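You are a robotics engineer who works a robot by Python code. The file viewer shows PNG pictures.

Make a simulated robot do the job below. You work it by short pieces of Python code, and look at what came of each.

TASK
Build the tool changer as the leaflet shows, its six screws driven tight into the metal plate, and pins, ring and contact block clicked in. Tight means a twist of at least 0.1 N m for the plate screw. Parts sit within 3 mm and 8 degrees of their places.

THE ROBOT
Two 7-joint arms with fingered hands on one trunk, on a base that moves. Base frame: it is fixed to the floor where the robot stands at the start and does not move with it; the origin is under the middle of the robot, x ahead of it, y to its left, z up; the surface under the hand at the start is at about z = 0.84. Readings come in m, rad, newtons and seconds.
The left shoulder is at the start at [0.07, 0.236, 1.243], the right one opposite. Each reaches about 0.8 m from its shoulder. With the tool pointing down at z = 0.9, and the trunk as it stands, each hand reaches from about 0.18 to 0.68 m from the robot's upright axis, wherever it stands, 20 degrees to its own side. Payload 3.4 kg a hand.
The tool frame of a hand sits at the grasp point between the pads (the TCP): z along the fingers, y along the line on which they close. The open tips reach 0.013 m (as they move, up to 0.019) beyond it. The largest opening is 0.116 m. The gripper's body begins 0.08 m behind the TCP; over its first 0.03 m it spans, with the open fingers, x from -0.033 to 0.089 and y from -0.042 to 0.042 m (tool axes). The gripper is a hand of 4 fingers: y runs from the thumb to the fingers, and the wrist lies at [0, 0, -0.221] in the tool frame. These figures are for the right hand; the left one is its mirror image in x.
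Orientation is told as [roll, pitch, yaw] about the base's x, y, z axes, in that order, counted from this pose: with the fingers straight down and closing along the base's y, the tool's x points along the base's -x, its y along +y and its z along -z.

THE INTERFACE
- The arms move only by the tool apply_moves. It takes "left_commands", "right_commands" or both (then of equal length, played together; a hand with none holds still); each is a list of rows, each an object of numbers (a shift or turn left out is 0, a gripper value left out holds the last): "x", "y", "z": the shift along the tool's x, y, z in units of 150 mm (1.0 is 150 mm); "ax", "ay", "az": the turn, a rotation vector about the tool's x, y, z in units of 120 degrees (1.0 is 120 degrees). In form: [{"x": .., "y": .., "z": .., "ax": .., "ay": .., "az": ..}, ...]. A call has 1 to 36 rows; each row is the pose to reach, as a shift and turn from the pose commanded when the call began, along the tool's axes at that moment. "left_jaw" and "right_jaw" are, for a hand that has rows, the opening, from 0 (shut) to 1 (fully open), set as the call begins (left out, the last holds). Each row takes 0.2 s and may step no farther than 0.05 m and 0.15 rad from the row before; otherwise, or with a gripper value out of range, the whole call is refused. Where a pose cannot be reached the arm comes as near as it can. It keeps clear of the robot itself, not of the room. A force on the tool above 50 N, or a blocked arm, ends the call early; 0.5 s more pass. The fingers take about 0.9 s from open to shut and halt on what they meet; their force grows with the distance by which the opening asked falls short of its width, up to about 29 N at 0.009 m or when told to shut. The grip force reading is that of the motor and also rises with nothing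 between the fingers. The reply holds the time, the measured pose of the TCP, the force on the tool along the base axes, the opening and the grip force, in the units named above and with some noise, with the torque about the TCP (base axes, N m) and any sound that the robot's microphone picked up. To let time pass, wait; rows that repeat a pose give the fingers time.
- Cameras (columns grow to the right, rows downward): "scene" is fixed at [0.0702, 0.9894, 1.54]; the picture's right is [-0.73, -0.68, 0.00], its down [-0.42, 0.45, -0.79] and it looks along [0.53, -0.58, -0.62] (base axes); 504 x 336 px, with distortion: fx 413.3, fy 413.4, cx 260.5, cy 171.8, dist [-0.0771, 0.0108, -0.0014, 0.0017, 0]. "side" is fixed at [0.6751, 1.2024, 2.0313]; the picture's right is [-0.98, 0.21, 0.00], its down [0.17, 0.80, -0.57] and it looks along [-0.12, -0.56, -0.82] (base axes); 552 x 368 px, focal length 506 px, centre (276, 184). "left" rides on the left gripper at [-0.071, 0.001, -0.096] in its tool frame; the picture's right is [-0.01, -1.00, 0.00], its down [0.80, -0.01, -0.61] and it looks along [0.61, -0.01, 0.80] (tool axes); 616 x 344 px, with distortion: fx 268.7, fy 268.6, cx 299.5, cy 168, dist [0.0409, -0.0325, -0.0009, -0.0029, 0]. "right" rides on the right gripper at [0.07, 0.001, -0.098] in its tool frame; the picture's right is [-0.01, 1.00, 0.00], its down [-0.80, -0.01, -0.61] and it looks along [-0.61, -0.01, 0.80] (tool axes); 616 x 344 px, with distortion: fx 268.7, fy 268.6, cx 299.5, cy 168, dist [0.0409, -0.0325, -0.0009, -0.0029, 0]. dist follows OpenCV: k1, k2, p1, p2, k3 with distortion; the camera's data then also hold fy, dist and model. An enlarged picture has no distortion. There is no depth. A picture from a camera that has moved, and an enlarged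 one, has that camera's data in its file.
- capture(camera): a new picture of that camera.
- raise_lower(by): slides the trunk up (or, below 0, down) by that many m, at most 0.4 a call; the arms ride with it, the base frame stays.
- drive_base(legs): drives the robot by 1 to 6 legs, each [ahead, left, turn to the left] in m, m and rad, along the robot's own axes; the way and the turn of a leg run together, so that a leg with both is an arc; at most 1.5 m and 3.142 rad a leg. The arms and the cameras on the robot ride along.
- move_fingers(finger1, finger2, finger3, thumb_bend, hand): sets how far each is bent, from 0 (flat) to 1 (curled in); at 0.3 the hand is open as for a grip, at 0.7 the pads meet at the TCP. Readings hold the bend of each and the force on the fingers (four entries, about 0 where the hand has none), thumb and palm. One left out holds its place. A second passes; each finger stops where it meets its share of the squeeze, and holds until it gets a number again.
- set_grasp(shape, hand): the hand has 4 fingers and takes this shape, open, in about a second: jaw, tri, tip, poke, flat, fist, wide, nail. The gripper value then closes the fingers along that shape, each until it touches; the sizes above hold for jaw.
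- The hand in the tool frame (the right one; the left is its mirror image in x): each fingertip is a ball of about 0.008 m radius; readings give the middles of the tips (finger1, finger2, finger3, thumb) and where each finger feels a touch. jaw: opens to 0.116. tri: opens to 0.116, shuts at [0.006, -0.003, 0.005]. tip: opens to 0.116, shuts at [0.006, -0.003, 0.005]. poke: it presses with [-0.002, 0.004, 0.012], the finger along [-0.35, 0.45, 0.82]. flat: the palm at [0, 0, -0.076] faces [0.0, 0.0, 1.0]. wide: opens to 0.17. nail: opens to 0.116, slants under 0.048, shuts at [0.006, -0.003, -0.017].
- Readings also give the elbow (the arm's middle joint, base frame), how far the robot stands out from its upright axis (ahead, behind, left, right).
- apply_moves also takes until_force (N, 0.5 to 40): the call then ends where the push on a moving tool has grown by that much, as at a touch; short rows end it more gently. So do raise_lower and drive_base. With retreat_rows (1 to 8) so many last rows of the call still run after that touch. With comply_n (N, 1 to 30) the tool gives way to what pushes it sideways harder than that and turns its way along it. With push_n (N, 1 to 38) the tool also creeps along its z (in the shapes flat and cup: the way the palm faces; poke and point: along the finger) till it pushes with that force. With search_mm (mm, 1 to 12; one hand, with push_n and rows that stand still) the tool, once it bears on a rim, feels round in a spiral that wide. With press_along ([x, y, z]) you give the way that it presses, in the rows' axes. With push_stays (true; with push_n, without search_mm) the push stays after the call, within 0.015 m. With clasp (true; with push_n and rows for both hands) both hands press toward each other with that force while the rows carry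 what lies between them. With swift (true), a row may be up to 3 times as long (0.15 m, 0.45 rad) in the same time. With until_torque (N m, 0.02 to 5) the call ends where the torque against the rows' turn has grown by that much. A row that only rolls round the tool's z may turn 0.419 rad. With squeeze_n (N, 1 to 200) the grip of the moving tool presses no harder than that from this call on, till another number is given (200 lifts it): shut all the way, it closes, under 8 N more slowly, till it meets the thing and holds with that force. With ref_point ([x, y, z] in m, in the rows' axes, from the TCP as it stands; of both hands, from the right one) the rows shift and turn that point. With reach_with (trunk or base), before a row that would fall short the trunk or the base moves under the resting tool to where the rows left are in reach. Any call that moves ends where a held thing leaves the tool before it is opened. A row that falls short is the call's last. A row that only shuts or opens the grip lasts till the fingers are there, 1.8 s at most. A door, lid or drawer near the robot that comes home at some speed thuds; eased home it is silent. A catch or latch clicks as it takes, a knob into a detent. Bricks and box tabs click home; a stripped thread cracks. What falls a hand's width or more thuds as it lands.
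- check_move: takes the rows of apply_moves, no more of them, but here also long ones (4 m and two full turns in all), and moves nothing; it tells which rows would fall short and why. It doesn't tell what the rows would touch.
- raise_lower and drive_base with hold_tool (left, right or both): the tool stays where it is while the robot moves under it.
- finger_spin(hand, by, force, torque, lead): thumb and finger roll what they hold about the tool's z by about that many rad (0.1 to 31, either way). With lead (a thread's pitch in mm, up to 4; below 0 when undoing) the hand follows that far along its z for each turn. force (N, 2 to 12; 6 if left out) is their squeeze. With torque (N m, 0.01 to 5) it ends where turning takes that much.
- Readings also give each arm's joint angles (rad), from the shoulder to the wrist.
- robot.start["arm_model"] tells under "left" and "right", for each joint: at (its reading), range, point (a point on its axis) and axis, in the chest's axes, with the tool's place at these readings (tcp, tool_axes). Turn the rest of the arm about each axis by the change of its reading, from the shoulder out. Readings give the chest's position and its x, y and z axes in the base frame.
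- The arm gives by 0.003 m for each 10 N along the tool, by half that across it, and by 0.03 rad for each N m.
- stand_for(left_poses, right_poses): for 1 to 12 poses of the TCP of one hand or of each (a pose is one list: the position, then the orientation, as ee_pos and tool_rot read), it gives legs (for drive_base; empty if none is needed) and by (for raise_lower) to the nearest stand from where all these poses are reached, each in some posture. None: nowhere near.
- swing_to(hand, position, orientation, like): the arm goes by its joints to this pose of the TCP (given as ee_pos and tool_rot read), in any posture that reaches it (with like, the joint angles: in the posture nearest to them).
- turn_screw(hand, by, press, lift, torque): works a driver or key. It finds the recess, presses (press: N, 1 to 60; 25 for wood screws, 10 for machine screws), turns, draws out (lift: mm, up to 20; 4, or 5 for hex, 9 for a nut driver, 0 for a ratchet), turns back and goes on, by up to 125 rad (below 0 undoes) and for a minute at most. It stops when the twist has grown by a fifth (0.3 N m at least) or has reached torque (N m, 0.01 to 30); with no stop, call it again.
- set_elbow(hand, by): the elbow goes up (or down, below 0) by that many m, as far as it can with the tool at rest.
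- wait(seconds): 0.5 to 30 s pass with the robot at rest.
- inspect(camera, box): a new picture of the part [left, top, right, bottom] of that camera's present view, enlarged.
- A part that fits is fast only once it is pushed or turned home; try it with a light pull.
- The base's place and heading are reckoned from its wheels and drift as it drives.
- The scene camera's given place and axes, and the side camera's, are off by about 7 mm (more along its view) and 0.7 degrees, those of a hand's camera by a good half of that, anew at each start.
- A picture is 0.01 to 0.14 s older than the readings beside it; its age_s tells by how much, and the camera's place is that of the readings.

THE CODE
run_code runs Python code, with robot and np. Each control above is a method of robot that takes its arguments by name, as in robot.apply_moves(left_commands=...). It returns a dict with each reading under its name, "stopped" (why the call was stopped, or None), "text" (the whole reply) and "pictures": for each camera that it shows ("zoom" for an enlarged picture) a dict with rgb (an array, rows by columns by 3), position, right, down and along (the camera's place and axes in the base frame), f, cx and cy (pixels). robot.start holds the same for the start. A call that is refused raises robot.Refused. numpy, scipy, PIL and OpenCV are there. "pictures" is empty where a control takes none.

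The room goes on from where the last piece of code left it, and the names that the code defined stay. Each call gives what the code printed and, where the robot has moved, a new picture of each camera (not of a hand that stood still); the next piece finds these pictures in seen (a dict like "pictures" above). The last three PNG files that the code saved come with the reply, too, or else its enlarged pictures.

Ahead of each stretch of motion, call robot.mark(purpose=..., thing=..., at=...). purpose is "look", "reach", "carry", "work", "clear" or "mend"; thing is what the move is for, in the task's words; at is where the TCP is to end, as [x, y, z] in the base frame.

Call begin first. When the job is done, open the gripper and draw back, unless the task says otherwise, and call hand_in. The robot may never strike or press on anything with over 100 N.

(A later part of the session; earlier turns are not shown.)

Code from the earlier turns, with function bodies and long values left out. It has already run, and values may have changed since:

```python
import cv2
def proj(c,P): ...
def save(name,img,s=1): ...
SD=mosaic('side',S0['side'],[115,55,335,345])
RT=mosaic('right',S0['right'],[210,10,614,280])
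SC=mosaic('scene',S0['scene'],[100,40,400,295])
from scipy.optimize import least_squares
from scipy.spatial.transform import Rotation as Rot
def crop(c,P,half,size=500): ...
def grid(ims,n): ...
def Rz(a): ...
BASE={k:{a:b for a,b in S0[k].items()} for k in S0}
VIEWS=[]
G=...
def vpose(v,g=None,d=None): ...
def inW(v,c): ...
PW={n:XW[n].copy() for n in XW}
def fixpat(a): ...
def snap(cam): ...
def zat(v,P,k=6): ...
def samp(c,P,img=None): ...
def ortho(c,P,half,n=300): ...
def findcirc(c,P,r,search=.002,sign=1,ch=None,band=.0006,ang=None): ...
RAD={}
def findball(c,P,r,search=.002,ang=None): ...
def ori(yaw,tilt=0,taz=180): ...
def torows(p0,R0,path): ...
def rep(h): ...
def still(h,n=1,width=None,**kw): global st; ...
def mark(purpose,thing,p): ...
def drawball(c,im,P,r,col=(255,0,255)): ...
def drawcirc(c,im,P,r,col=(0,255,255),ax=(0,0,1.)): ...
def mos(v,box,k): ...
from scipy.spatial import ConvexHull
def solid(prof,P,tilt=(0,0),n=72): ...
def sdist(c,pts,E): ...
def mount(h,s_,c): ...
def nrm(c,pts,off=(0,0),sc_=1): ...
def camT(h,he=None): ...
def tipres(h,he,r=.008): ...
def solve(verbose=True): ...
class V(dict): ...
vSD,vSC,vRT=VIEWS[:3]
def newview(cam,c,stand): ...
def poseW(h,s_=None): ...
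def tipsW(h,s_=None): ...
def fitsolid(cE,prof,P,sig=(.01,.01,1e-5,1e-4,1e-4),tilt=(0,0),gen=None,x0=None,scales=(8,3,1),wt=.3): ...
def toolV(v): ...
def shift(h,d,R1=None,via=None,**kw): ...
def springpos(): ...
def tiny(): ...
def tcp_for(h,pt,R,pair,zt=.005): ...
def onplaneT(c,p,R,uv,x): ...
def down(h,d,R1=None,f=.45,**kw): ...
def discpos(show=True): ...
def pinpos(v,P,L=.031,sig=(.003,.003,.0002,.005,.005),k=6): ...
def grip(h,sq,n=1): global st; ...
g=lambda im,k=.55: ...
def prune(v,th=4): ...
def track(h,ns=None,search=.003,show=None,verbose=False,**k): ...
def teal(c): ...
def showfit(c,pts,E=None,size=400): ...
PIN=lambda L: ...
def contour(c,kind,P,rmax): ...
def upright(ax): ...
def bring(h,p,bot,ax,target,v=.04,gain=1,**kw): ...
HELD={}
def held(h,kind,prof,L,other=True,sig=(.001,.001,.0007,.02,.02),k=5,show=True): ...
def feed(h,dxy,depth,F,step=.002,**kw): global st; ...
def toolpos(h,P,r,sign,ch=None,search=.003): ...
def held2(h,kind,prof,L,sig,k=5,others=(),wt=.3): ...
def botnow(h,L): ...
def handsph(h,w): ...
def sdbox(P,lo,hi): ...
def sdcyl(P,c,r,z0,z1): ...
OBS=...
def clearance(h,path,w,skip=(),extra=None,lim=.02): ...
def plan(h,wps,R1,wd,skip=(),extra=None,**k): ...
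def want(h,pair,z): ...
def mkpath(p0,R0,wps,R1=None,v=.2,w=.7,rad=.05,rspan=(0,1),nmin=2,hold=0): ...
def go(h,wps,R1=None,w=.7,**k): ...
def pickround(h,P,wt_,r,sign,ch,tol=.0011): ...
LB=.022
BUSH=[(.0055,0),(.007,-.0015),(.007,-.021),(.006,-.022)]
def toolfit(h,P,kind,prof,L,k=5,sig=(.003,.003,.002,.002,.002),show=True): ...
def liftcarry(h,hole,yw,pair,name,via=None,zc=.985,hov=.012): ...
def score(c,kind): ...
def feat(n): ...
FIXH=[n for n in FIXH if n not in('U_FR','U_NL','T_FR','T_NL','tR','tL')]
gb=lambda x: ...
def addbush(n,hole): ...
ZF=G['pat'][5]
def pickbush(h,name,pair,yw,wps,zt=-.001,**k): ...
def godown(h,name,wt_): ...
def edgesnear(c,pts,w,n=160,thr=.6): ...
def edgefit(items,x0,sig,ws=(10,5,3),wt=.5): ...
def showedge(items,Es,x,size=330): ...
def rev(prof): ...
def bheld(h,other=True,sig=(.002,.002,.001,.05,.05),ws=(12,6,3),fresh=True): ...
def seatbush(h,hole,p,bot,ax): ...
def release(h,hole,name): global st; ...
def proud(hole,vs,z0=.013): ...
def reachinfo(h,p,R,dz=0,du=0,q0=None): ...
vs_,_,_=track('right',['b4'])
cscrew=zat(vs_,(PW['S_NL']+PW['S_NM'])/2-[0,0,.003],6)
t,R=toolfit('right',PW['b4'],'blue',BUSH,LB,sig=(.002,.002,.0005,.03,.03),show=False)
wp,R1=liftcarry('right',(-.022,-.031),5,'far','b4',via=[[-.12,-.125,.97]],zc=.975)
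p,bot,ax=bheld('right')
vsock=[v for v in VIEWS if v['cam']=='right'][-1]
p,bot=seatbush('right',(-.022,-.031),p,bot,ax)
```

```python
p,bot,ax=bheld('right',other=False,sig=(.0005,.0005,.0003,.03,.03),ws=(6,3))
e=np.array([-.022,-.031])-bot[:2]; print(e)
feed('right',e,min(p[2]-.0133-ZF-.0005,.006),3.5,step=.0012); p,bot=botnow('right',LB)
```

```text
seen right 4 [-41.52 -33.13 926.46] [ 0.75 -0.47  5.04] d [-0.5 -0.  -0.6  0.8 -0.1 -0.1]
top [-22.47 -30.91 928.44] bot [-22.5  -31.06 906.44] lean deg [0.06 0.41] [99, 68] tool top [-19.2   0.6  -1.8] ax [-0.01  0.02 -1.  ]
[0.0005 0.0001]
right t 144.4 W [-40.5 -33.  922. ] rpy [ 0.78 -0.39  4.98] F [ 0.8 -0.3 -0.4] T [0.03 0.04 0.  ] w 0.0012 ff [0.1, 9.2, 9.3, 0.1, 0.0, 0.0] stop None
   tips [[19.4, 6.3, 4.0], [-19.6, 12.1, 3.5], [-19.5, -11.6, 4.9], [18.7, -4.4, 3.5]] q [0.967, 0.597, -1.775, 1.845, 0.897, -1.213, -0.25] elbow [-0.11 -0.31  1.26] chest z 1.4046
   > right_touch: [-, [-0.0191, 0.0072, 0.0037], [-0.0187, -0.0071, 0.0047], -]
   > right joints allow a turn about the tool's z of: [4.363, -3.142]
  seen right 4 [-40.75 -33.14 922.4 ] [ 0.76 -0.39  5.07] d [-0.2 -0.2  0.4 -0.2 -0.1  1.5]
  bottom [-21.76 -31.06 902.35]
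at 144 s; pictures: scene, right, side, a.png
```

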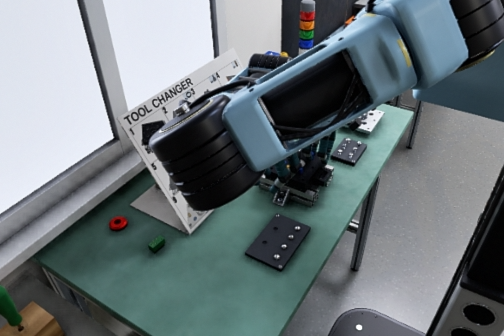

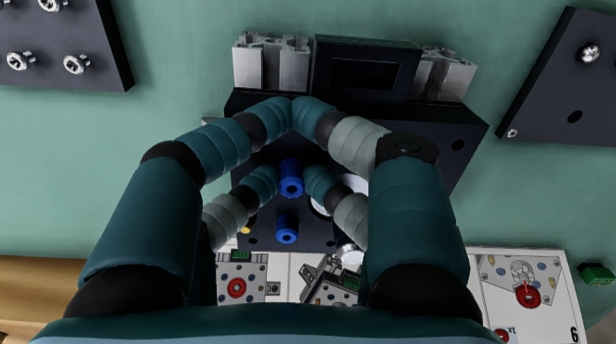

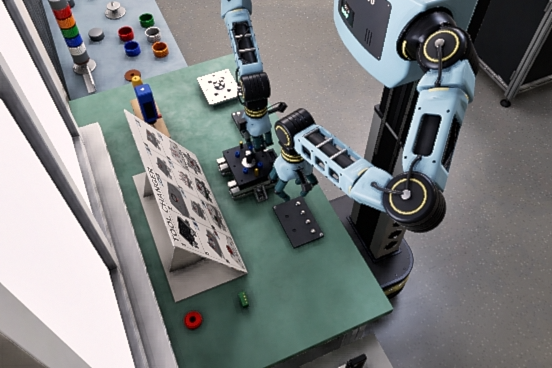

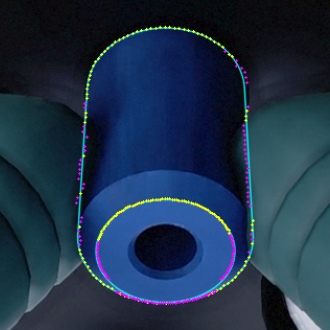

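```python
release('right',(-.022,-.031),'NR')
PLN=[n for n in PW if n[:2]=='P_']; PC=np.mean([PW[n] for n in PLN],0); print(PC)
RAD.update({'P_s':.0033,'P_p':.0052,'P_b':.0077})
OBS['boss']=lambda P:sdcyl(P,PC,.019,.85,PC[2]+.016)
p,R=poseW('right'); R1=ori(0); tgt=PC+[0,0,.016+.04]; wp=[p+[0,0,.06],tgt+[0,.0,.055],tgt]
plan('right',wp,R1,.026,rad=.04,rspan=(.2,.8))
```

```text
seen right 3 [-40.62 -32.98 921.97] [ 0.73 -0.42  5.01] d [-0.2 -0.2  0.4 -0.3 -0.2  0.9]
[-21.8156 -30.7315 920.1601  -0.4139  15.7168] [123, 75] proud 12.888312846881522
[-0.0398 -0.3594  0.8631]
  clearance {'fixture': (1.3, 0.0, 4), 'rod': (6.5, 0.0, -12), 'pinR': (5.4, 0.0, -1), 'bNL': (17.6, 0.0, -12), 'bNR': (5.4, 0.0, 4)}
   13 rows every row is in reach
at 146 s; pictures: scene, right, side, a.png
```

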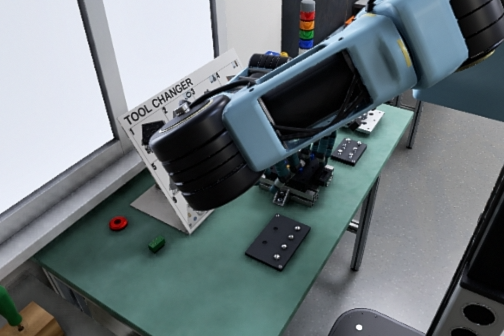

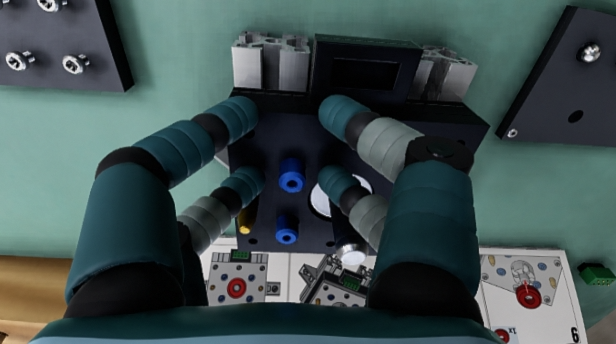

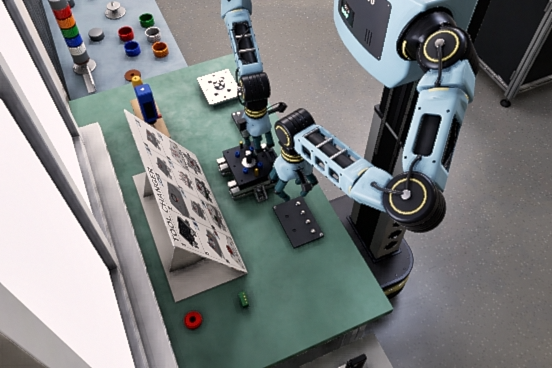

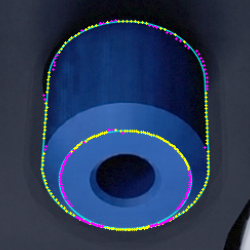

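```python
mark('reach','metal plate',PC+[0,0,.016])
go('right',wp,R1,rad=.04,rspan=(.2,.8),quiet=True)
vr,p,R=track('right',PLN,show='b.png')
vl,_,_=track('left')
for hh in((-.022,-.031),(-.022,.031)): proud(hh,[vl,vSD])
PC=np.mean([PW[n] for n in PLN],0); print(PC,R.T@(PC-p))
cb_=zat(vr,PC+[0,0,.01],5); im=g(cb_['rgb'],.8)
drawcirc(cb_,im,PC,.019);drawcirc(cb_,im,PC+[0,0,.016],.019); drawcirc(cb_,im,PC+[0,0,.016],.0085)
for a in range(4): drawcirc(cb_,im,PC+[.0145*np.cos(a*np.pi/2),.0145*np.sin(a*np.pi/2),.016],.0065,(255,0,255))
save('c.png',im[:,110:510],2)
```

```text
seen right 10 [ -39.81 -359.83  916.72] [ 0.4  -0.18 -0.19] d [-0.3  0.7  0.4  0.5  0.5 -0.2]
  seen left 6 [ -38.59  200.51 1015.31] [ 0.05 -0.09 84.61] d [ 0.5 -0.7 -0.3 -0.4 -0.3  0. ]
[-21.9 -30.7 920.3   6.    1.3] [132, 154, 134, 108] proud 13.0
[-22.4  30.9 920.3   9.8  -7.1] [93, 127, 121, 109] proud 13.0
[-0.0398 -0.3596  0.8629] [ 0.0002 -0.0002  0.0538]
at 149 s; pictures: scene, right, side, b.png, a.png, c.png
```

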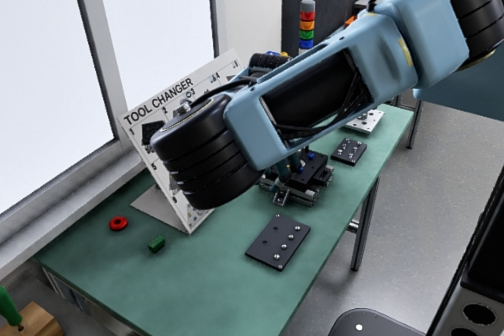

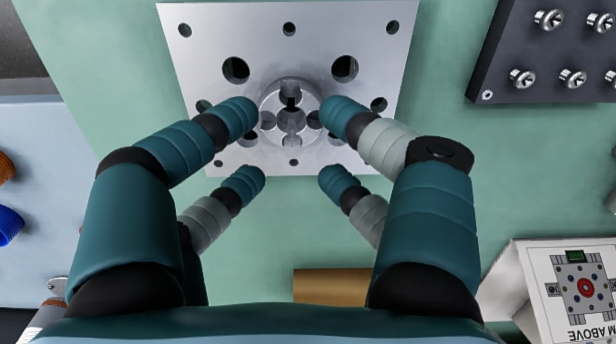

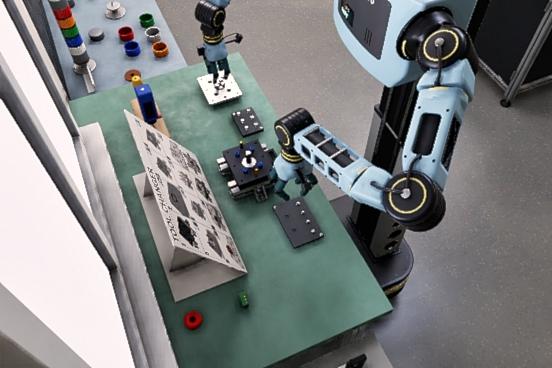

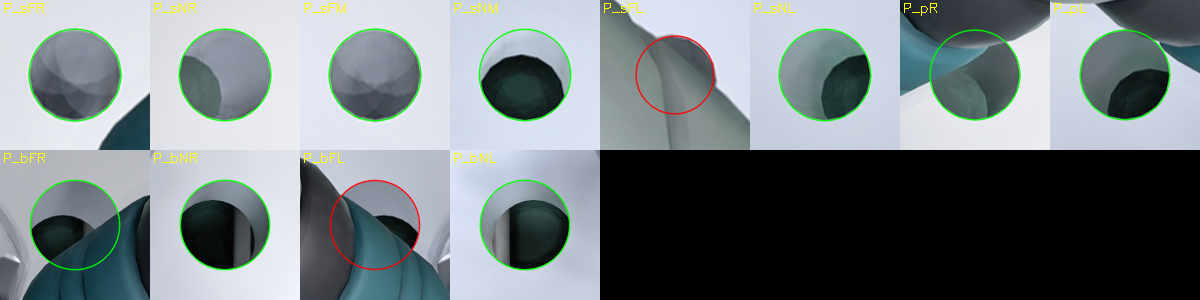

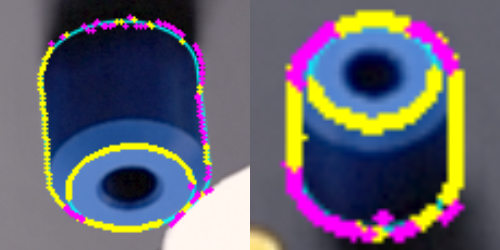

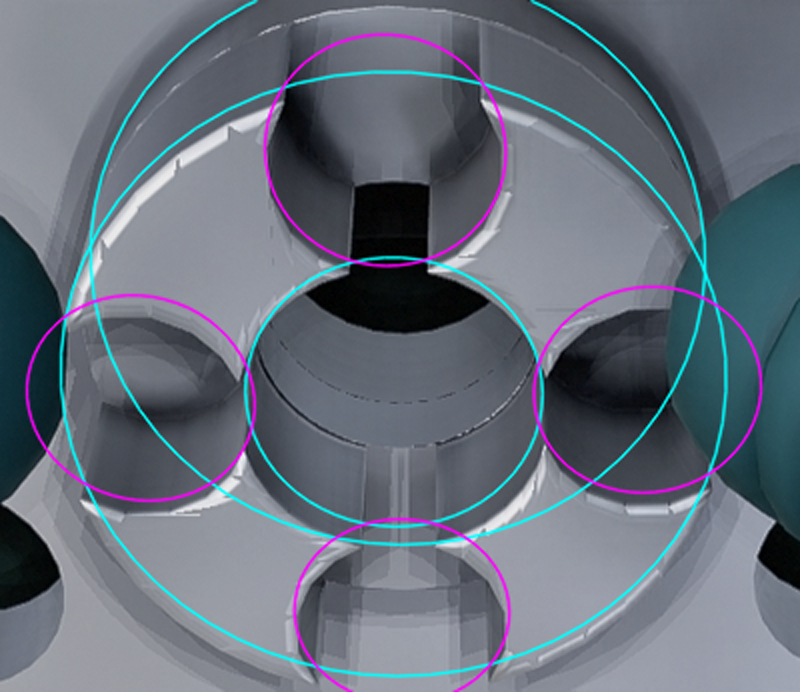

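```python
d=PC+[0,0,.0175]-p
down('right',d,v=.07,width=.036,quiet=True)
vr,p,R=track('right',PLN); print(R.T@(PC-p))
tiny()
```

```text
seen right 5 [ -38.04 -359.85  880.53] [ 0.46 -0.08 -0.19] d [ 1.   0.4 -0.1  0.1  0.1 -0.5]
[0.0018 0.0001 0.0176]
at 150 s; pictures: scene, right, side, t.png
```

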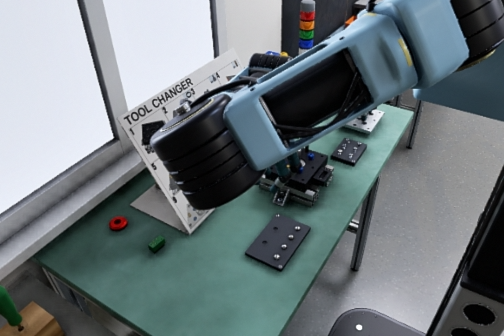

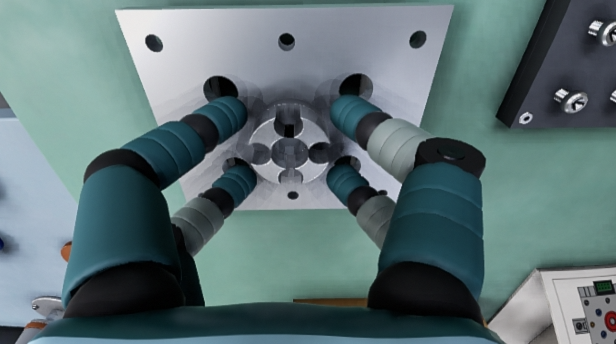

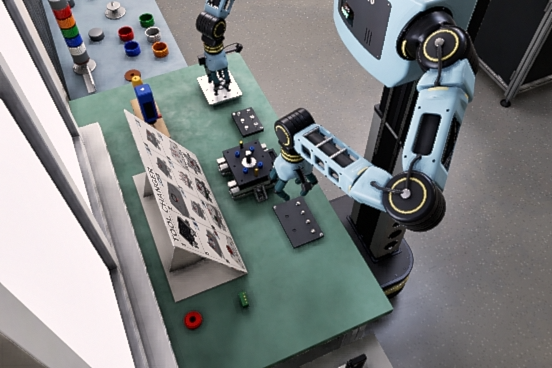

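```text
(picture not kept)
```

```python
shift('right',[-.0015,0,0],quiet=True)
grip('right',200)
PP={n:PW[n]-PC for n in PLN}; pat_=fixpat(G['pat']); PP={n:np.r_[pat_['B_'+n[2:]][:2],0] for n in PLN}
def platefit(vs,P0,R0,search=.002,names=None,show=None):
    obs=[]
    for v in vs:
        for n in (names or PLN):
            P=P0+R0@PP[n]; r=RAD[n[:3]]; D=np.linalg.norm(vpose(v)[0]-P); kk=min(6,max(1.5,BASE[v['cam']]['rgb'].shape[0]*D/(BASE[v['cam']]['f']*2.4*(r+search))))
            c=zat(v,P,kk)
            if c is None: continue
            f=findcirc(c,P,r,search,1)
            if f and f['inl']>.62 and abs(f['r']-r)<.0004: obs.append((c,n,f['uv'],max(.5,.00008/f['px']),v['cam']))
    def res(x):
        Rr=Rot.from_rotvec(x[3:]).as_matrix()@R0
        return np.r_[np.concatenate([(proj(c,P0+x[:3]+Rr@PP[n])-uv)/s_ for c,n,uv,s_,_ in obs]),x/[.003,.003,.003,.03,.03,.03]]
    f=least_squares(res,np.zeros(6),loss='cauchy',f_scale=2,x_scale=.001); P=P0+f.x[:3]; Rr=Rot.from_rotvec(f.x[3:]).as_matrix()@R0
    e=np.linalg.norm(f.fun[:-6].reshape(-1,2),axis=1)
    print('  plate',np.round(P*1000,2),'rpy',np.round(Rot.from_matrix(Rr).as_euler('xyz',degrees=True),2),[(o[4][0]+o[1][2:],round(float(q),1)) for o,q in zip(obs,e)]); return P,Rr
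mark('carry','metal plate',[0,0,ZF+.0275])
shift('right',[0,0,.015],v=.04,hold=1)
vr,p,R=track('right',[]); P,Rp=platefit([vr],p-[0,0,.0176],np.eye(3),search=.003); PT,RT_=R.T@(P-p),R.T@Rp; print(PT); tiny()
```

```text
right t 152.6 W [ -40.1 -359.8  879.8] rpy [ 0.47 -0.07 -0.16] F [ 0.  -0.3  0.5] T [-0.06  0.01  0.03] w 0.0169 ff [19.5, 17.6, 19.0, 0.0, 17.5, 0.0] stop None
   tips [[18.1, 13.2, 4.3], [-19.1, 13.1, 2.4], [-18.3, -14.8, 4.3], [20.0, -12.5, 2.9]] q [0.937, 1.271, -1.831, 1.613, 1.26, -0.721, -1.075] elbow [-0.23 -0.43  1.34] chest z 1.4041
   > left_mean force: [0.24, -0.01, 0.05]
   > right_mean force: [0.01, -0.09, 0.13]
   > right_touch: [[0.0139, 0.0109, 0.0043], [-0.0141, 0.0106, 0.0031], [-0.0147, -0.0131, 0.0035], [0.0161, -0.0104, 0.0027]]
   > right joints allow a turn about the tool's z of: [4.014, -1.92]
right t 154.0 W [ -41.4 -358.2  896.6] rpy [ 0.46 -0.04 -0.18] F [ 0.   0.1 -2.9] T [-0.    0.    0.02] w 0.0174 ff [30.3, 29.7, 29.9, 0.1, 29.6, 0.0] stop None
   tips [[19.1, 12.9, 2.6], [-19.1, 13.1, 2.4], [-19.2, -13.4, 3.5], [20.0, -12.2, 1.7]] q [0.96, 1.314, -1.817, 1.677, 1.25, -0.763, -1.061] elbow [-0.23 -0.43  1.34] chest z 1.405
   > right_touch: [[0.0156, 0.0105, 0.0033], [-0.0154, 0.0101, 0.0026], [-0.015, -0.0125, 0.0041], [0.0157, -0.0103, 0.002]]
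   > right joints allow a turn about the tool's z of: [4.014, -1.92]
  seen right 0 [ -41.36 -358.19  896.56] [ 0.46 -0.04 -0.18] d [0. 0. 0. 0. 0. 0.]
  plate [ -41.73 -358.92  880.02] rpy [-0.58  0.53 -0.98] [('rsFR', 0.3), ('rsNR', 0.3), ('rsFM', 0.1), ('rsNL', 0.1), ('rbNR', 0.1), ('rbNL', 0.2)]
[ 0.0004 -0.0009  0.0165]
at 154 s; pictures: scene, right, side, t.png
```

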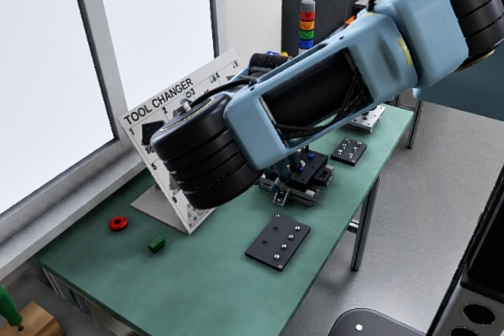

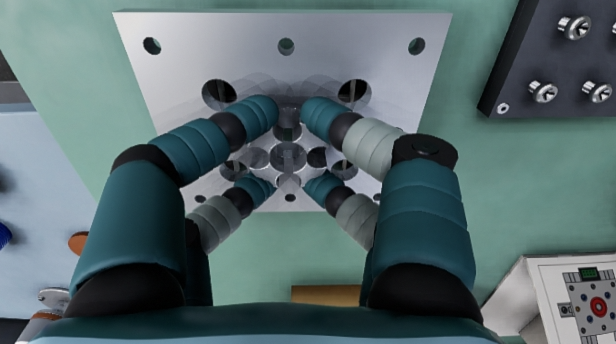

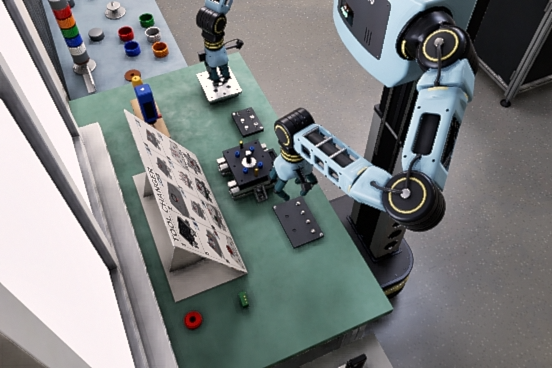

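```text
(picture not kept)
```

```python
OBS.pop('plate');OBS.pop('boss')
R1=np.eye(3)@RT_.T; tgt=np.array([0,0,.9472+.008+.010])-R1@PT
p,R=poseW('right'); wp=[np.r_[p[:2],1.0],tgt+[0,0,.016],tgt]
plan('right',wp,R1,.02,rad=.06,extra=[np.r_[PT+[a,b,.005],.006] for a in(-.052,0,.052) for b in(-.062,0,.062)])
go('right',wp,R1,v=.17,rad=.06,squeeze_n=18,width=0)
def platenow():
    vl,_,_=track('left'); vr,p,R=track('right',['H1','H2'],search=.004); vsd=snap('side')
    P,Rp=platefit([vr,vl,vsd],p+R@PT,R@RT_,search=.003); return P,Rp,p,R
P,Rp,p,R=platenow(); print(R.T@(P-p)); tiny()
```

```text
clearance {'rod': (7.0, 1.0, 21)}
   14 rows every row is in reach
right t 158.5 W [ -1.9   1.6 981.9] rpy [ 0.94 -0.54  0.77] F [-0.5  0.7 -3.3] T [0.02 0.02 0.01] w 0.0173 ff [22.6, 22.9, 22.6, 0.1, 23.1, 0.1] stop None
   tips [[19.1, 13.4, 3.9], [-19.1, 13.1, 2.4], [-19.0, -14.9, 4.0], [21.1, -12.5, 3.7]] q [1.084, 0.506, -1.686, 1.822, 1.049, -1.337, -0.197] elbow [-0.09 -0.29  1.29] chest z 1.4056
   > right_touch: [[0.0147, 0.0104, 0.004], [-0.0152, 0.01, 0.0026], [-0.0149, -0.0119, 0.0037], [0.0157, -0.0097, 0.0029]]
   > right joints allow a turn about the tool's z of: [4.189, -2.967]
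  seen left 3 [ -38.44  201.58 1015.28] [ 0.07 -0.06 84.66] d [ 0.  -0.9 -0.5 -0.4 -0.  -0.5]
  seen right 2 [ -1.89   0.89 981.45] [ 0.86 -0.54  0.76] d [ 0.2 -0.6 -0.4 -1.3 -0.4 -0.2]
  plate [ -2.03   0.18 964.59] rpy [ 0.58 -0.04  0.03] [('rsFR', 0.6), ('rsNR', 0.3), ('rsFM', 1.1), ('rsNM', 0.5), ('rsNL', 1.5), ('rbFR', 0.5), ('rbNR', 0.2), ('rbNL', 1.3), ('lsNL', 1.3), ('lpL', 1.2), ('lbFL', 2.5), ('lbNL', 1.5), ('ssFR', 0.8), ('ssFM', 0.4), ('ssFL', 0.4), ('ssNL', 0.5), ('spL', 0.4), ('sbNL', 0.3)]
[ 0.0003 -0.001   0.0168]
at 158 s; pictures: scene, right, side, t.png
```

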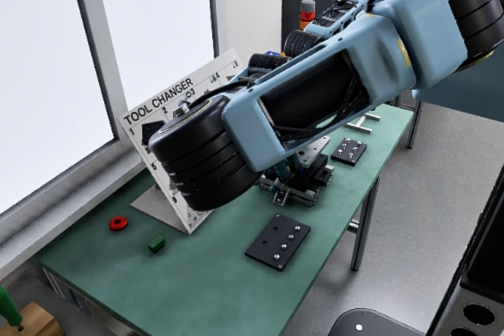

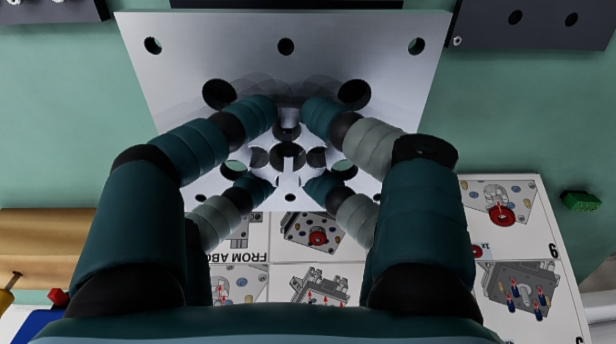

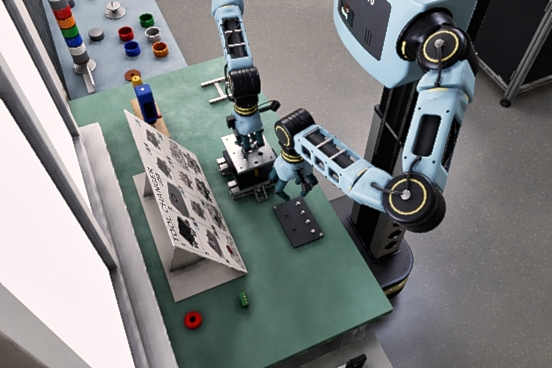

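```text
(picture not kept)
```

```python
PT,RT_=R.T@(P-p),R.T@Rp
def platemove(P,Rp,p,z,**k):
    Q=Rp.T; d=np.array([0,0,z])-Q@(P-p)-p; _,Rm=poseW('right'); print('  shift',d*1000)
    return down('right',d,Q@Rm,rspan=(0,.7),nmin=3,**k)
platemove(P,Rp,p,.9585,v=.03,quiet=True)
P,Rp,p,R=platenow(); tiny()
```

```text
shift [ 2.0436 -0.0056 -6.0974]
  seen left 3 [ -38.3   201.72 1015.3 ] [ 0.07 -0.05 84.65] d [ 0.  -0.8 -0.4 -0.3 -0.1 -0.5]
  seen right 2 [  0.55   0.   975.31] [ 0.34 -0.7   0.74] d [-1.  -0.5 -0.2 -0.7  0.7  1.6]
  plate [  0.45  -0.86 958.33] rpy [-0.08 -0.23 -0.02] [('rsFR', 0.3), ('rsNR', 0.6), ('rsFM', 0.5), ('rsNM', 0.5), ('rsNL', 1.5), ('rbFR', 0.0), ('rbNR', 0.5), ('rbNL', 1.0), ('lsNM', 1.6), ('lsNL', 0.7), ('lpL', 0.9), ('lbFL', 1.6), ('lbNL', 0.7), ('ssFR', 0.7), ('ssFM', 0.8), ('ssFL', 0.8), ('ssNL', 1.2), ('spL', 1.0), ('sbFL', 0.6), ('sbNL', 0.8)]
at 159 s; pictures: scene, right, side, t.png
```

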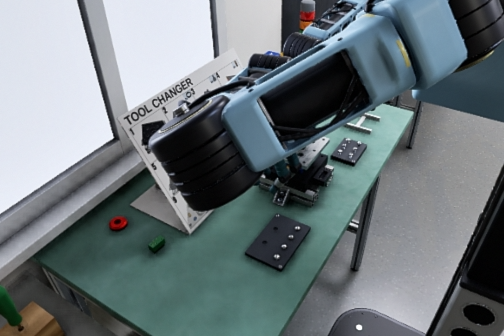

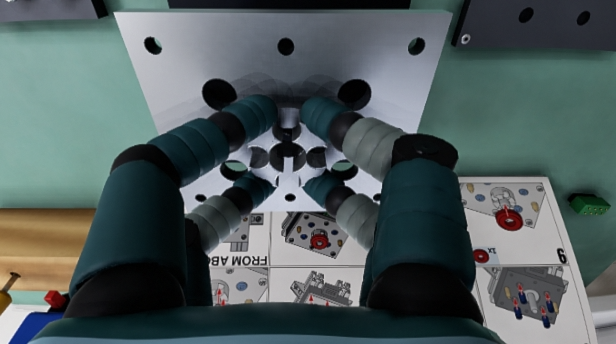

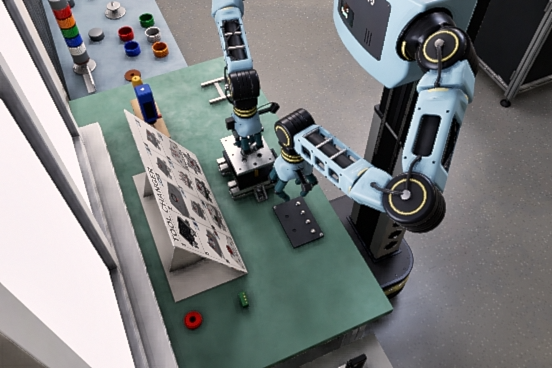

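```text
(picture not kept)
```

```python
feed('right',[-.0004,.0008],.045,6,step=.003)
P,Rp,p,R=platenow(); tiny()
```

```text
right t 163.2 W [ -0.9   2.3 933.1] rpy [ 0.06 -0.31  1.38] F [ 0.3 -0.6 -2.4] T [-0.14  0.01 -0.02] w 0.0157 ff [21.7, 21.0, 14.7, 0.0, 13.5, 0.0] stop stopped in row 16 (right hand): the force on the tool passed its limit at 62 N (the readings are from after the stop); the commanded pose is now the measured one
   tips [[19.0, 9.2, 2.6], [-18.9, 7.5, 1.7], [-18.9, -9.9, 1.6], [20.2, -10.3, 0.6]] q [1.012, 0.447, -1.726, 1.676, 0.991, -1.258, -0.246] elbow [-0.09 -0.27  1.26] chest z 1.4056
   > right_touch: [[0.0145, 0.0103, 0.0072], [-0.0157, 0.0082, 0.0063], [-0.0165, -0.0095, 0.0088], [0.0163, -0.0097, 0.0096]]
   > right joints allow a turn about the tool's z of: [4.189, -2.967]
   > stops so far: 1, the hardest at 62 N
   > stopped in row 16 (right hand): the force on the tool passed its limit at 62 N (the readings are from after the stop); the commanded pose is now the measured one
  seen left 2 [ -38.45  202.06 1015.66] [ 0.07 -0.03 84.67] d [ 0.1 -0.5 -0.1 -0.6 -0.1 -0.2]
  seen right 1 [  0.2    1.78 932.86] [ 0.02 -0.35  1.32] d [ 1.2 -0.2 -0.2 -0.5 -0.8 -1. ]
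  plate [ -0.08   0.95 917.72] rpy [ 0.61  1.14 -0.24] [('rsFR', 0.3), ('rsNR', 15.8), ('rsFM', 1.5), ('rsNM', 9.3), ('rsFL', 0.6), ('rsNL', 9.4), ('rbNR', 10.2), ('rbFL', 4.3), ('rbNL', 8.5), ('lsNR', 1.8), ('lsNM', 1.5), ('lsNL', 0.7), ('lbNL', 4.1), ('ssFR', 4.6), ('ssFM', 4.1), ('ssFL', 3.6), ('ssNL', 0.9), ('spL', 1.5), ('sbFL', 3.0), ('sbNL', 1.0)]
at 163 s; hardest force stop 62 N; pictures: scene, right, side, t.png
```

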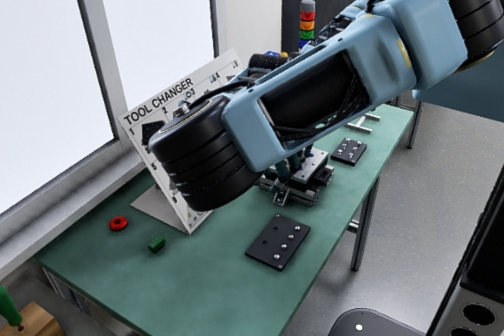

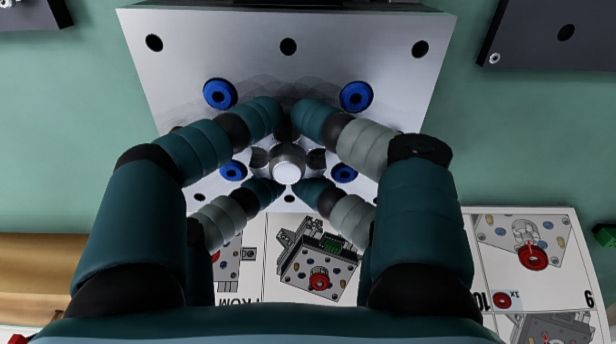

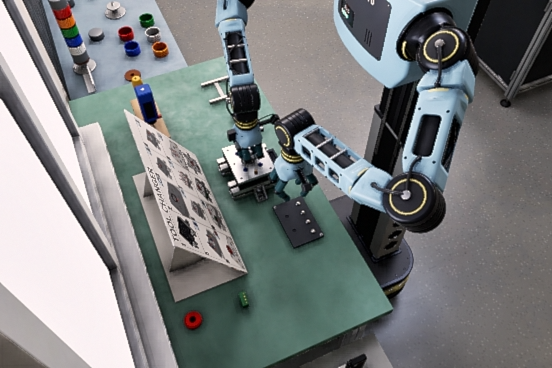

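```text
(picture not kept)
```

```python
vl=[v for v in VIEWS if v['cam']=='left'][-1]; vr=[v for v in VIEWS if v['cam']=='right'][-1]
print(vr['obs'].keys(),vl['obs'].keys())
for vs in([vr],[vl,vSD]): platefit(vs,np.array([0,0,.917]),np.eye(3),search=.003)
c1=zat(vr,[0,0,.93],3.5); c2=zat(vl,[0,.03,.92],3.5); c3=zat(vSD,[0,0,.92],6)
save('a.png',np.hstack([g(c1['rgb'],.8)[:340],g(c2['rgb'],.8)[:340]])); save('b.png',c3['rgb'])
```

```text
dict_keys(['H1']) dict_keys(['H1', 'H2'])
  plate [ -0.27   1.14 917.03] rpy [ 0.5   0.02 -0.33] [('rsFR', 0.2), ('rsNR', 0.3), ('rsFM', 0.3), ('rsNM', 0.1), ('rsNL', 0.1), ('rbNR', 0.1), ('rbFL', 0.2), ('rbNL', 0.3)]
  plate [  0.06   0.89 918.48] rpy [ 0.59  0.07 -0.17] [('lsNR', 0.3), ('lsNM', 0.1), ('lsNL', 0.4), ('lbNL', 0.7), ('ssFR', 0.4), ('ssFM', 0.2), ('ssFL', 0.4), ('ssNL', 0.8), ('spL', 0.8), ('sbFL', 0.1), ('sbNL', 0.6)]
at 163 s; pictures: a.png, b.png
```

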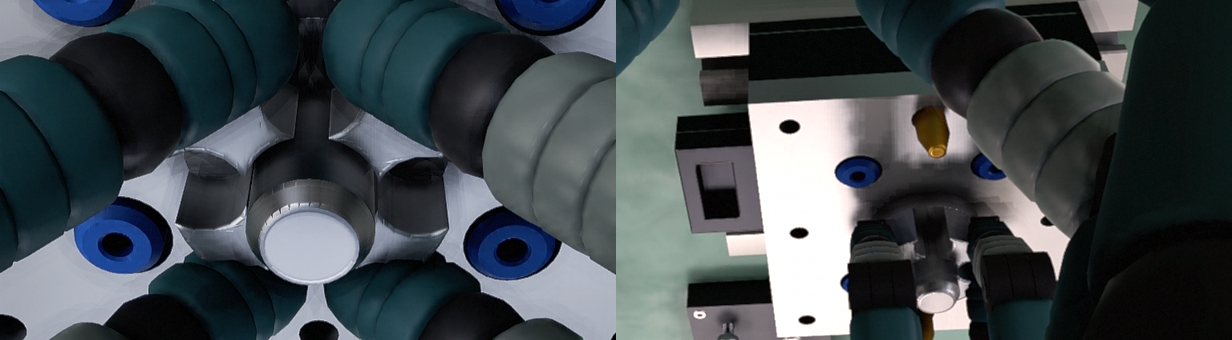

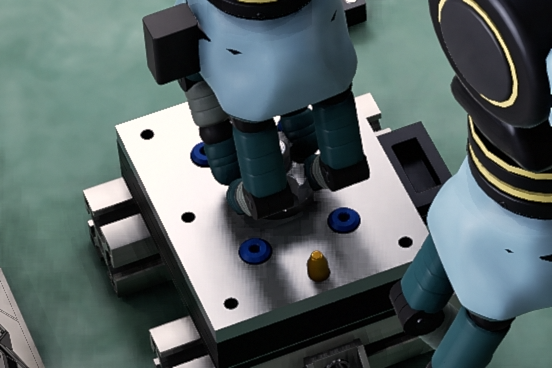

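```python
mark('clear','metal plate',[0,0,.99])
still('right',1,width=.028)
vl,_,_=track('left'); vr,p,R=track('right',['H1','H2'])
for vs in([vr],[vl,vSD]): platefit(vs,np.array([0,0,.917]),np.eye(3),search=.003)
tiny()
```

```text
right t 164.6 W [ -0.2   2.  932.5] rpy [ 0.32 -0.42  1.25] F [-0.1 -0.3 -0.2] T [ 0.03  0.01 -0.01] w 0.0273 ff [0.3, 0.5, 0.0, 0.0, 0.0, 0.1] stop None
   tips [[19.2, 22.2, 5.2], [-19.5, 21.1, 4.7], [-18.7, -21.1, 5.0], [18.2, -22.1, 5.1]] q [1.011, 0.449, -1.724, 1.677, 0.991, -1.253, -0.246] elbow [-0.09 -0.28  1.26] chest z 1.4057
   > left_mean force: [0.21, 0.12, 0.0]
   > right_mean force: [0.2, -0.22, 0.23]
   > right_touch: [[0.0232, 0.0245, 0.0139], [-0.0232, 0.0229, 0.0151], -, -]
   > right joints allow a turn about the tool's z of: [4.189, -2.967]
   > stops so far: 1, the hardest at 62 N
  seen left 2 [ -38.47  201.98 1015.76] [ 0.06 -0.04 84.67] d [ 0.  -0.5 -0.1 -0.6 -0.  -0.2]
  seen right 1 [  0.1    2.39 932.92] [ 0.37 -0.43  1.22] d [ 0.2  0.4  0.4  0.8  0.1 -0.5]
  plate [ -0.28   1.19 916.14] rpy [ 0.01  0.01 -1.05] [('rsFR', 0.2), ('rsNR', 0.2), ('rsFM', 0.1), ('rsNM', 0.1), ('rsNL', 0.2)]
  plate [  0.13   0.92 917.85] rpy [ 0.03 -0.03 -0.84] [('lsNR', 0.1), ('lsNM', 0.3), ('lsNL', 0.3), ('lbNL', 0.3), ('ssFR', 0.2), ('ssFM', 0.2), ('ssFL', 0.2), ('ssNL', 0.4), ('spL', 0.2), ('sbFL', 0.2), ('sbNL', 0.1)]
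at 165 s; pictures: scene, right, side, t.png
```

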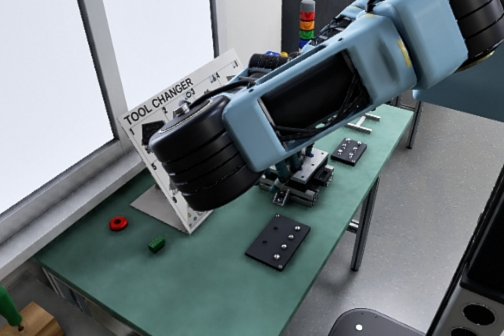

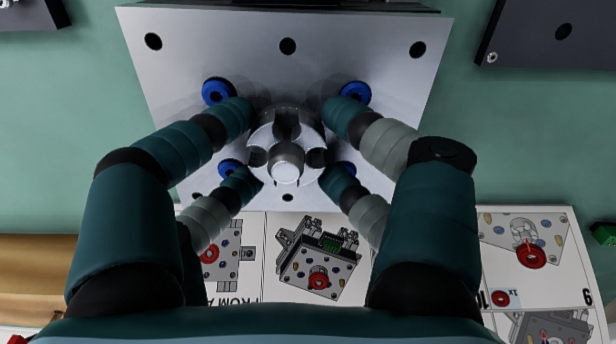

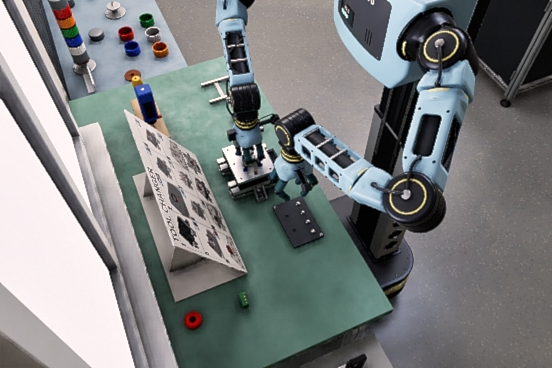

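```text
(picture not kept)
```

```python
shift('right',[0,0,.045],v=.1,quiet=True)
vl,_,_=track('left'); vr,p,R=track('right',['H1','H2'])
Pq,Rq=platefit([vl,vSD],np.array([0,0,.917]),np.eye(3),search=.003)
Pr,Rr_=platefit([vr],np.array([0,0,.917]),np.eye(3),search=.003)
ims=[]
for n in('P_sNR','P_sNM','P_sNL','P_bNR','P_bNL','P_pR','P_pL'):
    P=Pr+Rr_@PP[n]; c=zat(vr,P,6)
    if c is not None: ims.append(g(np.nan_to_num(ortho(c,P,.011 if n[2]!='s' else .006,200)),.6))
for n in('P_pL','P_pR','P_bNL','P_bFL','P_bNR'):
    P=Pq+Rq@PP[n]; c=zat(vl,P,6); ims.append(g(crop(c,P+[0,0,.005],.014,200)['rgb'],.8))
save('a.png',grid(ims,6))
```

```text
seen left 2 [ -38.41  202.11 1015.72] [ 0.06 -0.04 84.67] d [ 0.1 -0.4 -0.  -0.5 -0.1 -0.1]
  seen right 2 [  1.52   0.61 979.55] [ 0.22 -0.49  1.43] d [ 0.  -0.4 -0.3 -0.7 -0.2 -0.6]
  plate [  0.14   0.86 917.83] rpy [ 0.02 -0.1  -0.81] [('lsNR', 0.2), ('lsNM', 0.3), ('lsNL', 0.1), ('lbNL', 0.4), ('ssFR', 0.3), ('ssFM', 0.3), ('ssNM', 0.5), ('ssFL', 0.4), ('ssNL', 0.4), ('spL', 0.3), ('sbFR', 0.7), ('sbFL', 0.1), ('sbNL', 0.6)]
  plate [  0.18   0.53 917.73] rpy [-0.13 -0.02 -0.81] [('rsNR', 0.3), ('rsFM', 0.5), ('rsNM', 0.2), ('rsNL', 0.2), ('rpR', 0.7), ('rpL', 0.5), ('rbNR', 0.1), ('rbNL', 0.1)]
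at 166 s; pictures: scene, right, side, a.png
```

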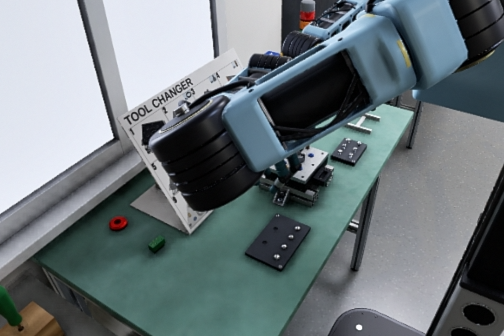

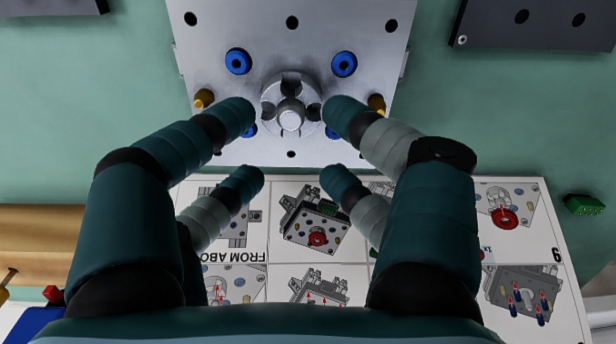

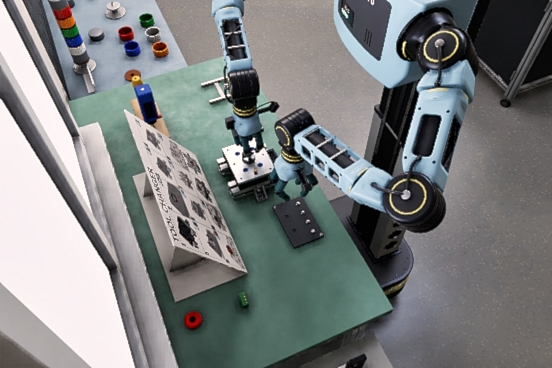

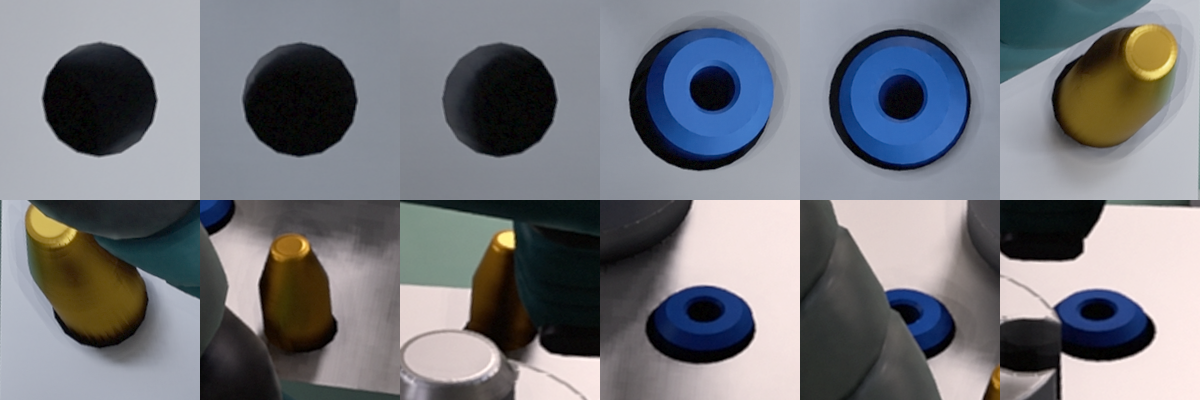

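```python
ims=[]; DV=[inW(vSC,SC),inW(vSD,SD),inW(vRT,RT)]
CR=[crop(c,PW['blue']-[0,0,.085],.1,620) for c in DV]
def boxpts(c,hu,hv,z0,z1,yaw=0): return np.array([[a*hu,b*hv,z] for z in(z0,z1) for a,b in((1,1),(1,-1),(-1,-1),(-1,1))])@Rz(yaw).T+[c[0],c[1],0]
def drawbox(c,im,P,col=(0,255,255)):
    q=np.round(proj(c,P)*16).astype(np.int32)
    for e in([0,1,2,3,0],[4,5,6,7,4],[0,4],[1,5],[2,6],[3,7]): cv2.polylines(im,[q[e]],False,col,1,cv2.LINE_AA,4)
# silhouette fit of a rounded box
def rbox(x):
    u,v,zt,hu,hv,L,yw,rr,ta,tb=x; S=np.array([[np.cos(a)*np.cos(b),np.sin(a)*np.cos(b),np.sin(b)] for a in np.linspace(0,2*np.pi,16,endpoint=False) for b in np.linspace(-np.pi/2,np.pi/2,7)])*rr
    P=np.array([[a*(hu-rr),b*(hv-rr),z] for a in(1,-1) for b in(1,-1) for z in(-rr,-L+rr)]); P=(P[:,None]+S).reshape(-1,3)
    return P@(Rot.from_rotvec([ta,tb,0]).as_matrix()@Rot.from_euler('z',yw).as_matrix()).T+[u,v,zt]
cE=[(c,contour(c,'blue',PW['blue']-[0,0,.055],.07)) for c in DV]
xd,q=fitsolid(cE,None,None,x0=np.r_[PW['blue'],.02,.018,.11,0,.005,0,0],sig=[.002,.002,.002,.005,.005,.02,.1,.002,.03,.03],gen=rbox,scales=(20,6,2,1)); print(xd*1000,q)
for c in CR:
    im=c['rgb'].copy(); q=proj(c,rbox(xd)); cv2.polylines(im,[np.round(q[ConvexHull(q).vertices]*16).astype(np.int32)],True,(0,255,255),1,cv2.LINE_AA,4); ims.append(im[:,130:490])
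save('a.png',np.hstack(ims))
```

```text
[ 208.2033 -227.2873 1064.2944   19.9898   20.4933  108.3465   -5.6603    5.1136   -0.4462   -7.3766] [0.91, 0.89, 0.92]
at 166 s; pictures: a.png
```

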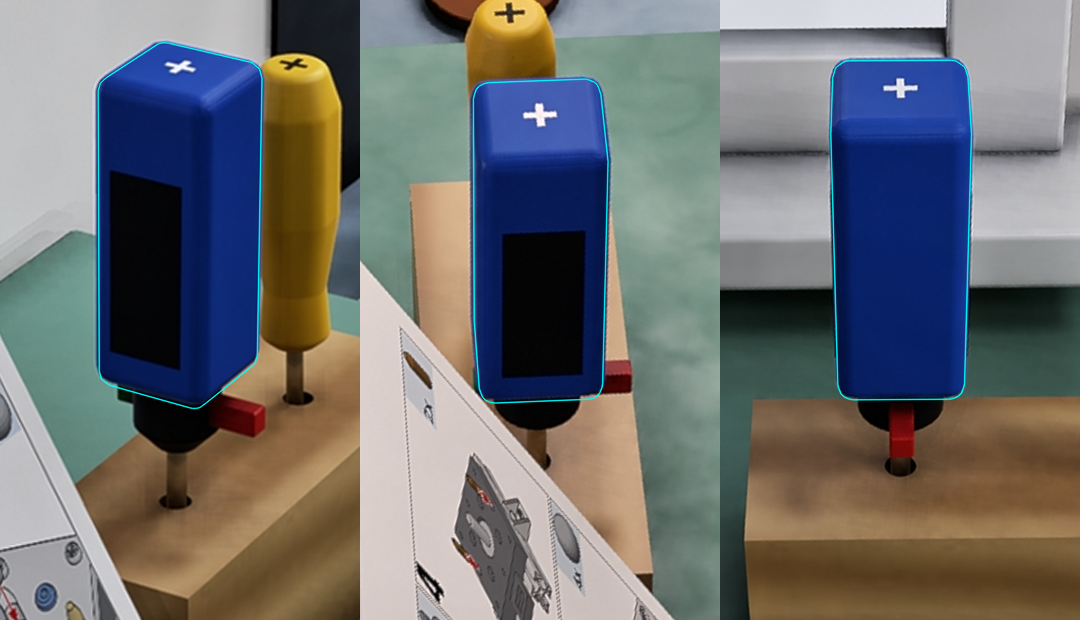

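```python
DC=xd[:3].copy()
OBS['fixture']=lambda P:sdbox(P,[-.055,-.065,.84],[.055,.066,.9176]); OBS['boss']=lambda P:sdcyl(P,(0,0),.019,.9,.9355)
p,R=poseW('right'); R1=ori(-90); tgt=DC+[0,0,.03]; wp=[[.06,-.14,1.09],tgt+[-.02,0,.03],tgt]
plan('right',wp+[DC-[0,0,.076]],R1,.064,rad=.06,rspan=(0,.55))
mark('reach','electric driver',DC-[0,0,.076])
go('right',wp,R1,rad=.06,rspan=(0,.8),width=.064); tiny()
```

```text
clearance {'blue': (-1.9, 1.0, -90)}
   20 rows every row is in reach
right t 170.1 W [ 204.8 -226.9 1092.7] rpy [  0.19  -0.1  -90.09] F [ 0.1 -0.  -0.1] T [-0.02 -0.05 -0.01] w 0.0641 ff [0.1, 0.0, 0.0, 0.0, 0.0, 0.0] stop None
   tips [[19.0, 39.9, 4.9], [-19.4, 40.1, 5.2], [-19.3, -40.9, 4.8], [18.1, -39.5, 4.3]] q [1.258, 0.667, -1.326, 1.127, 1.325, -1.506, 0.426] elbow [-0.09 -0.33  1.34] chest z 1.4068
   > right joints allow a turn about the tool's z of: [2.618, -3.316]
   > stops so far: 1, the hardest at 62 N
at 170 s; pictures: scene, right, side, t.png
```

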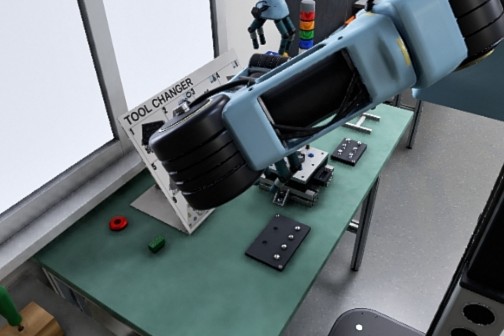

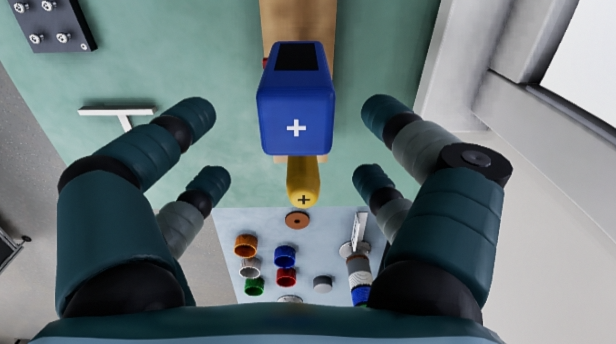

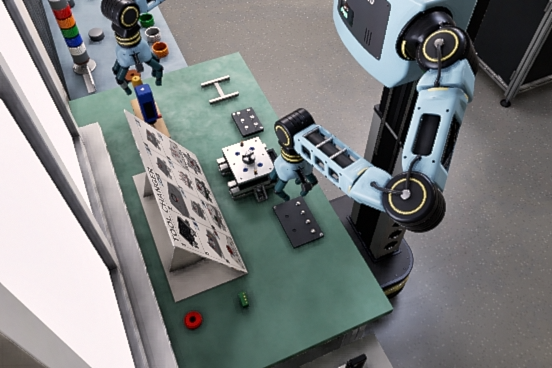

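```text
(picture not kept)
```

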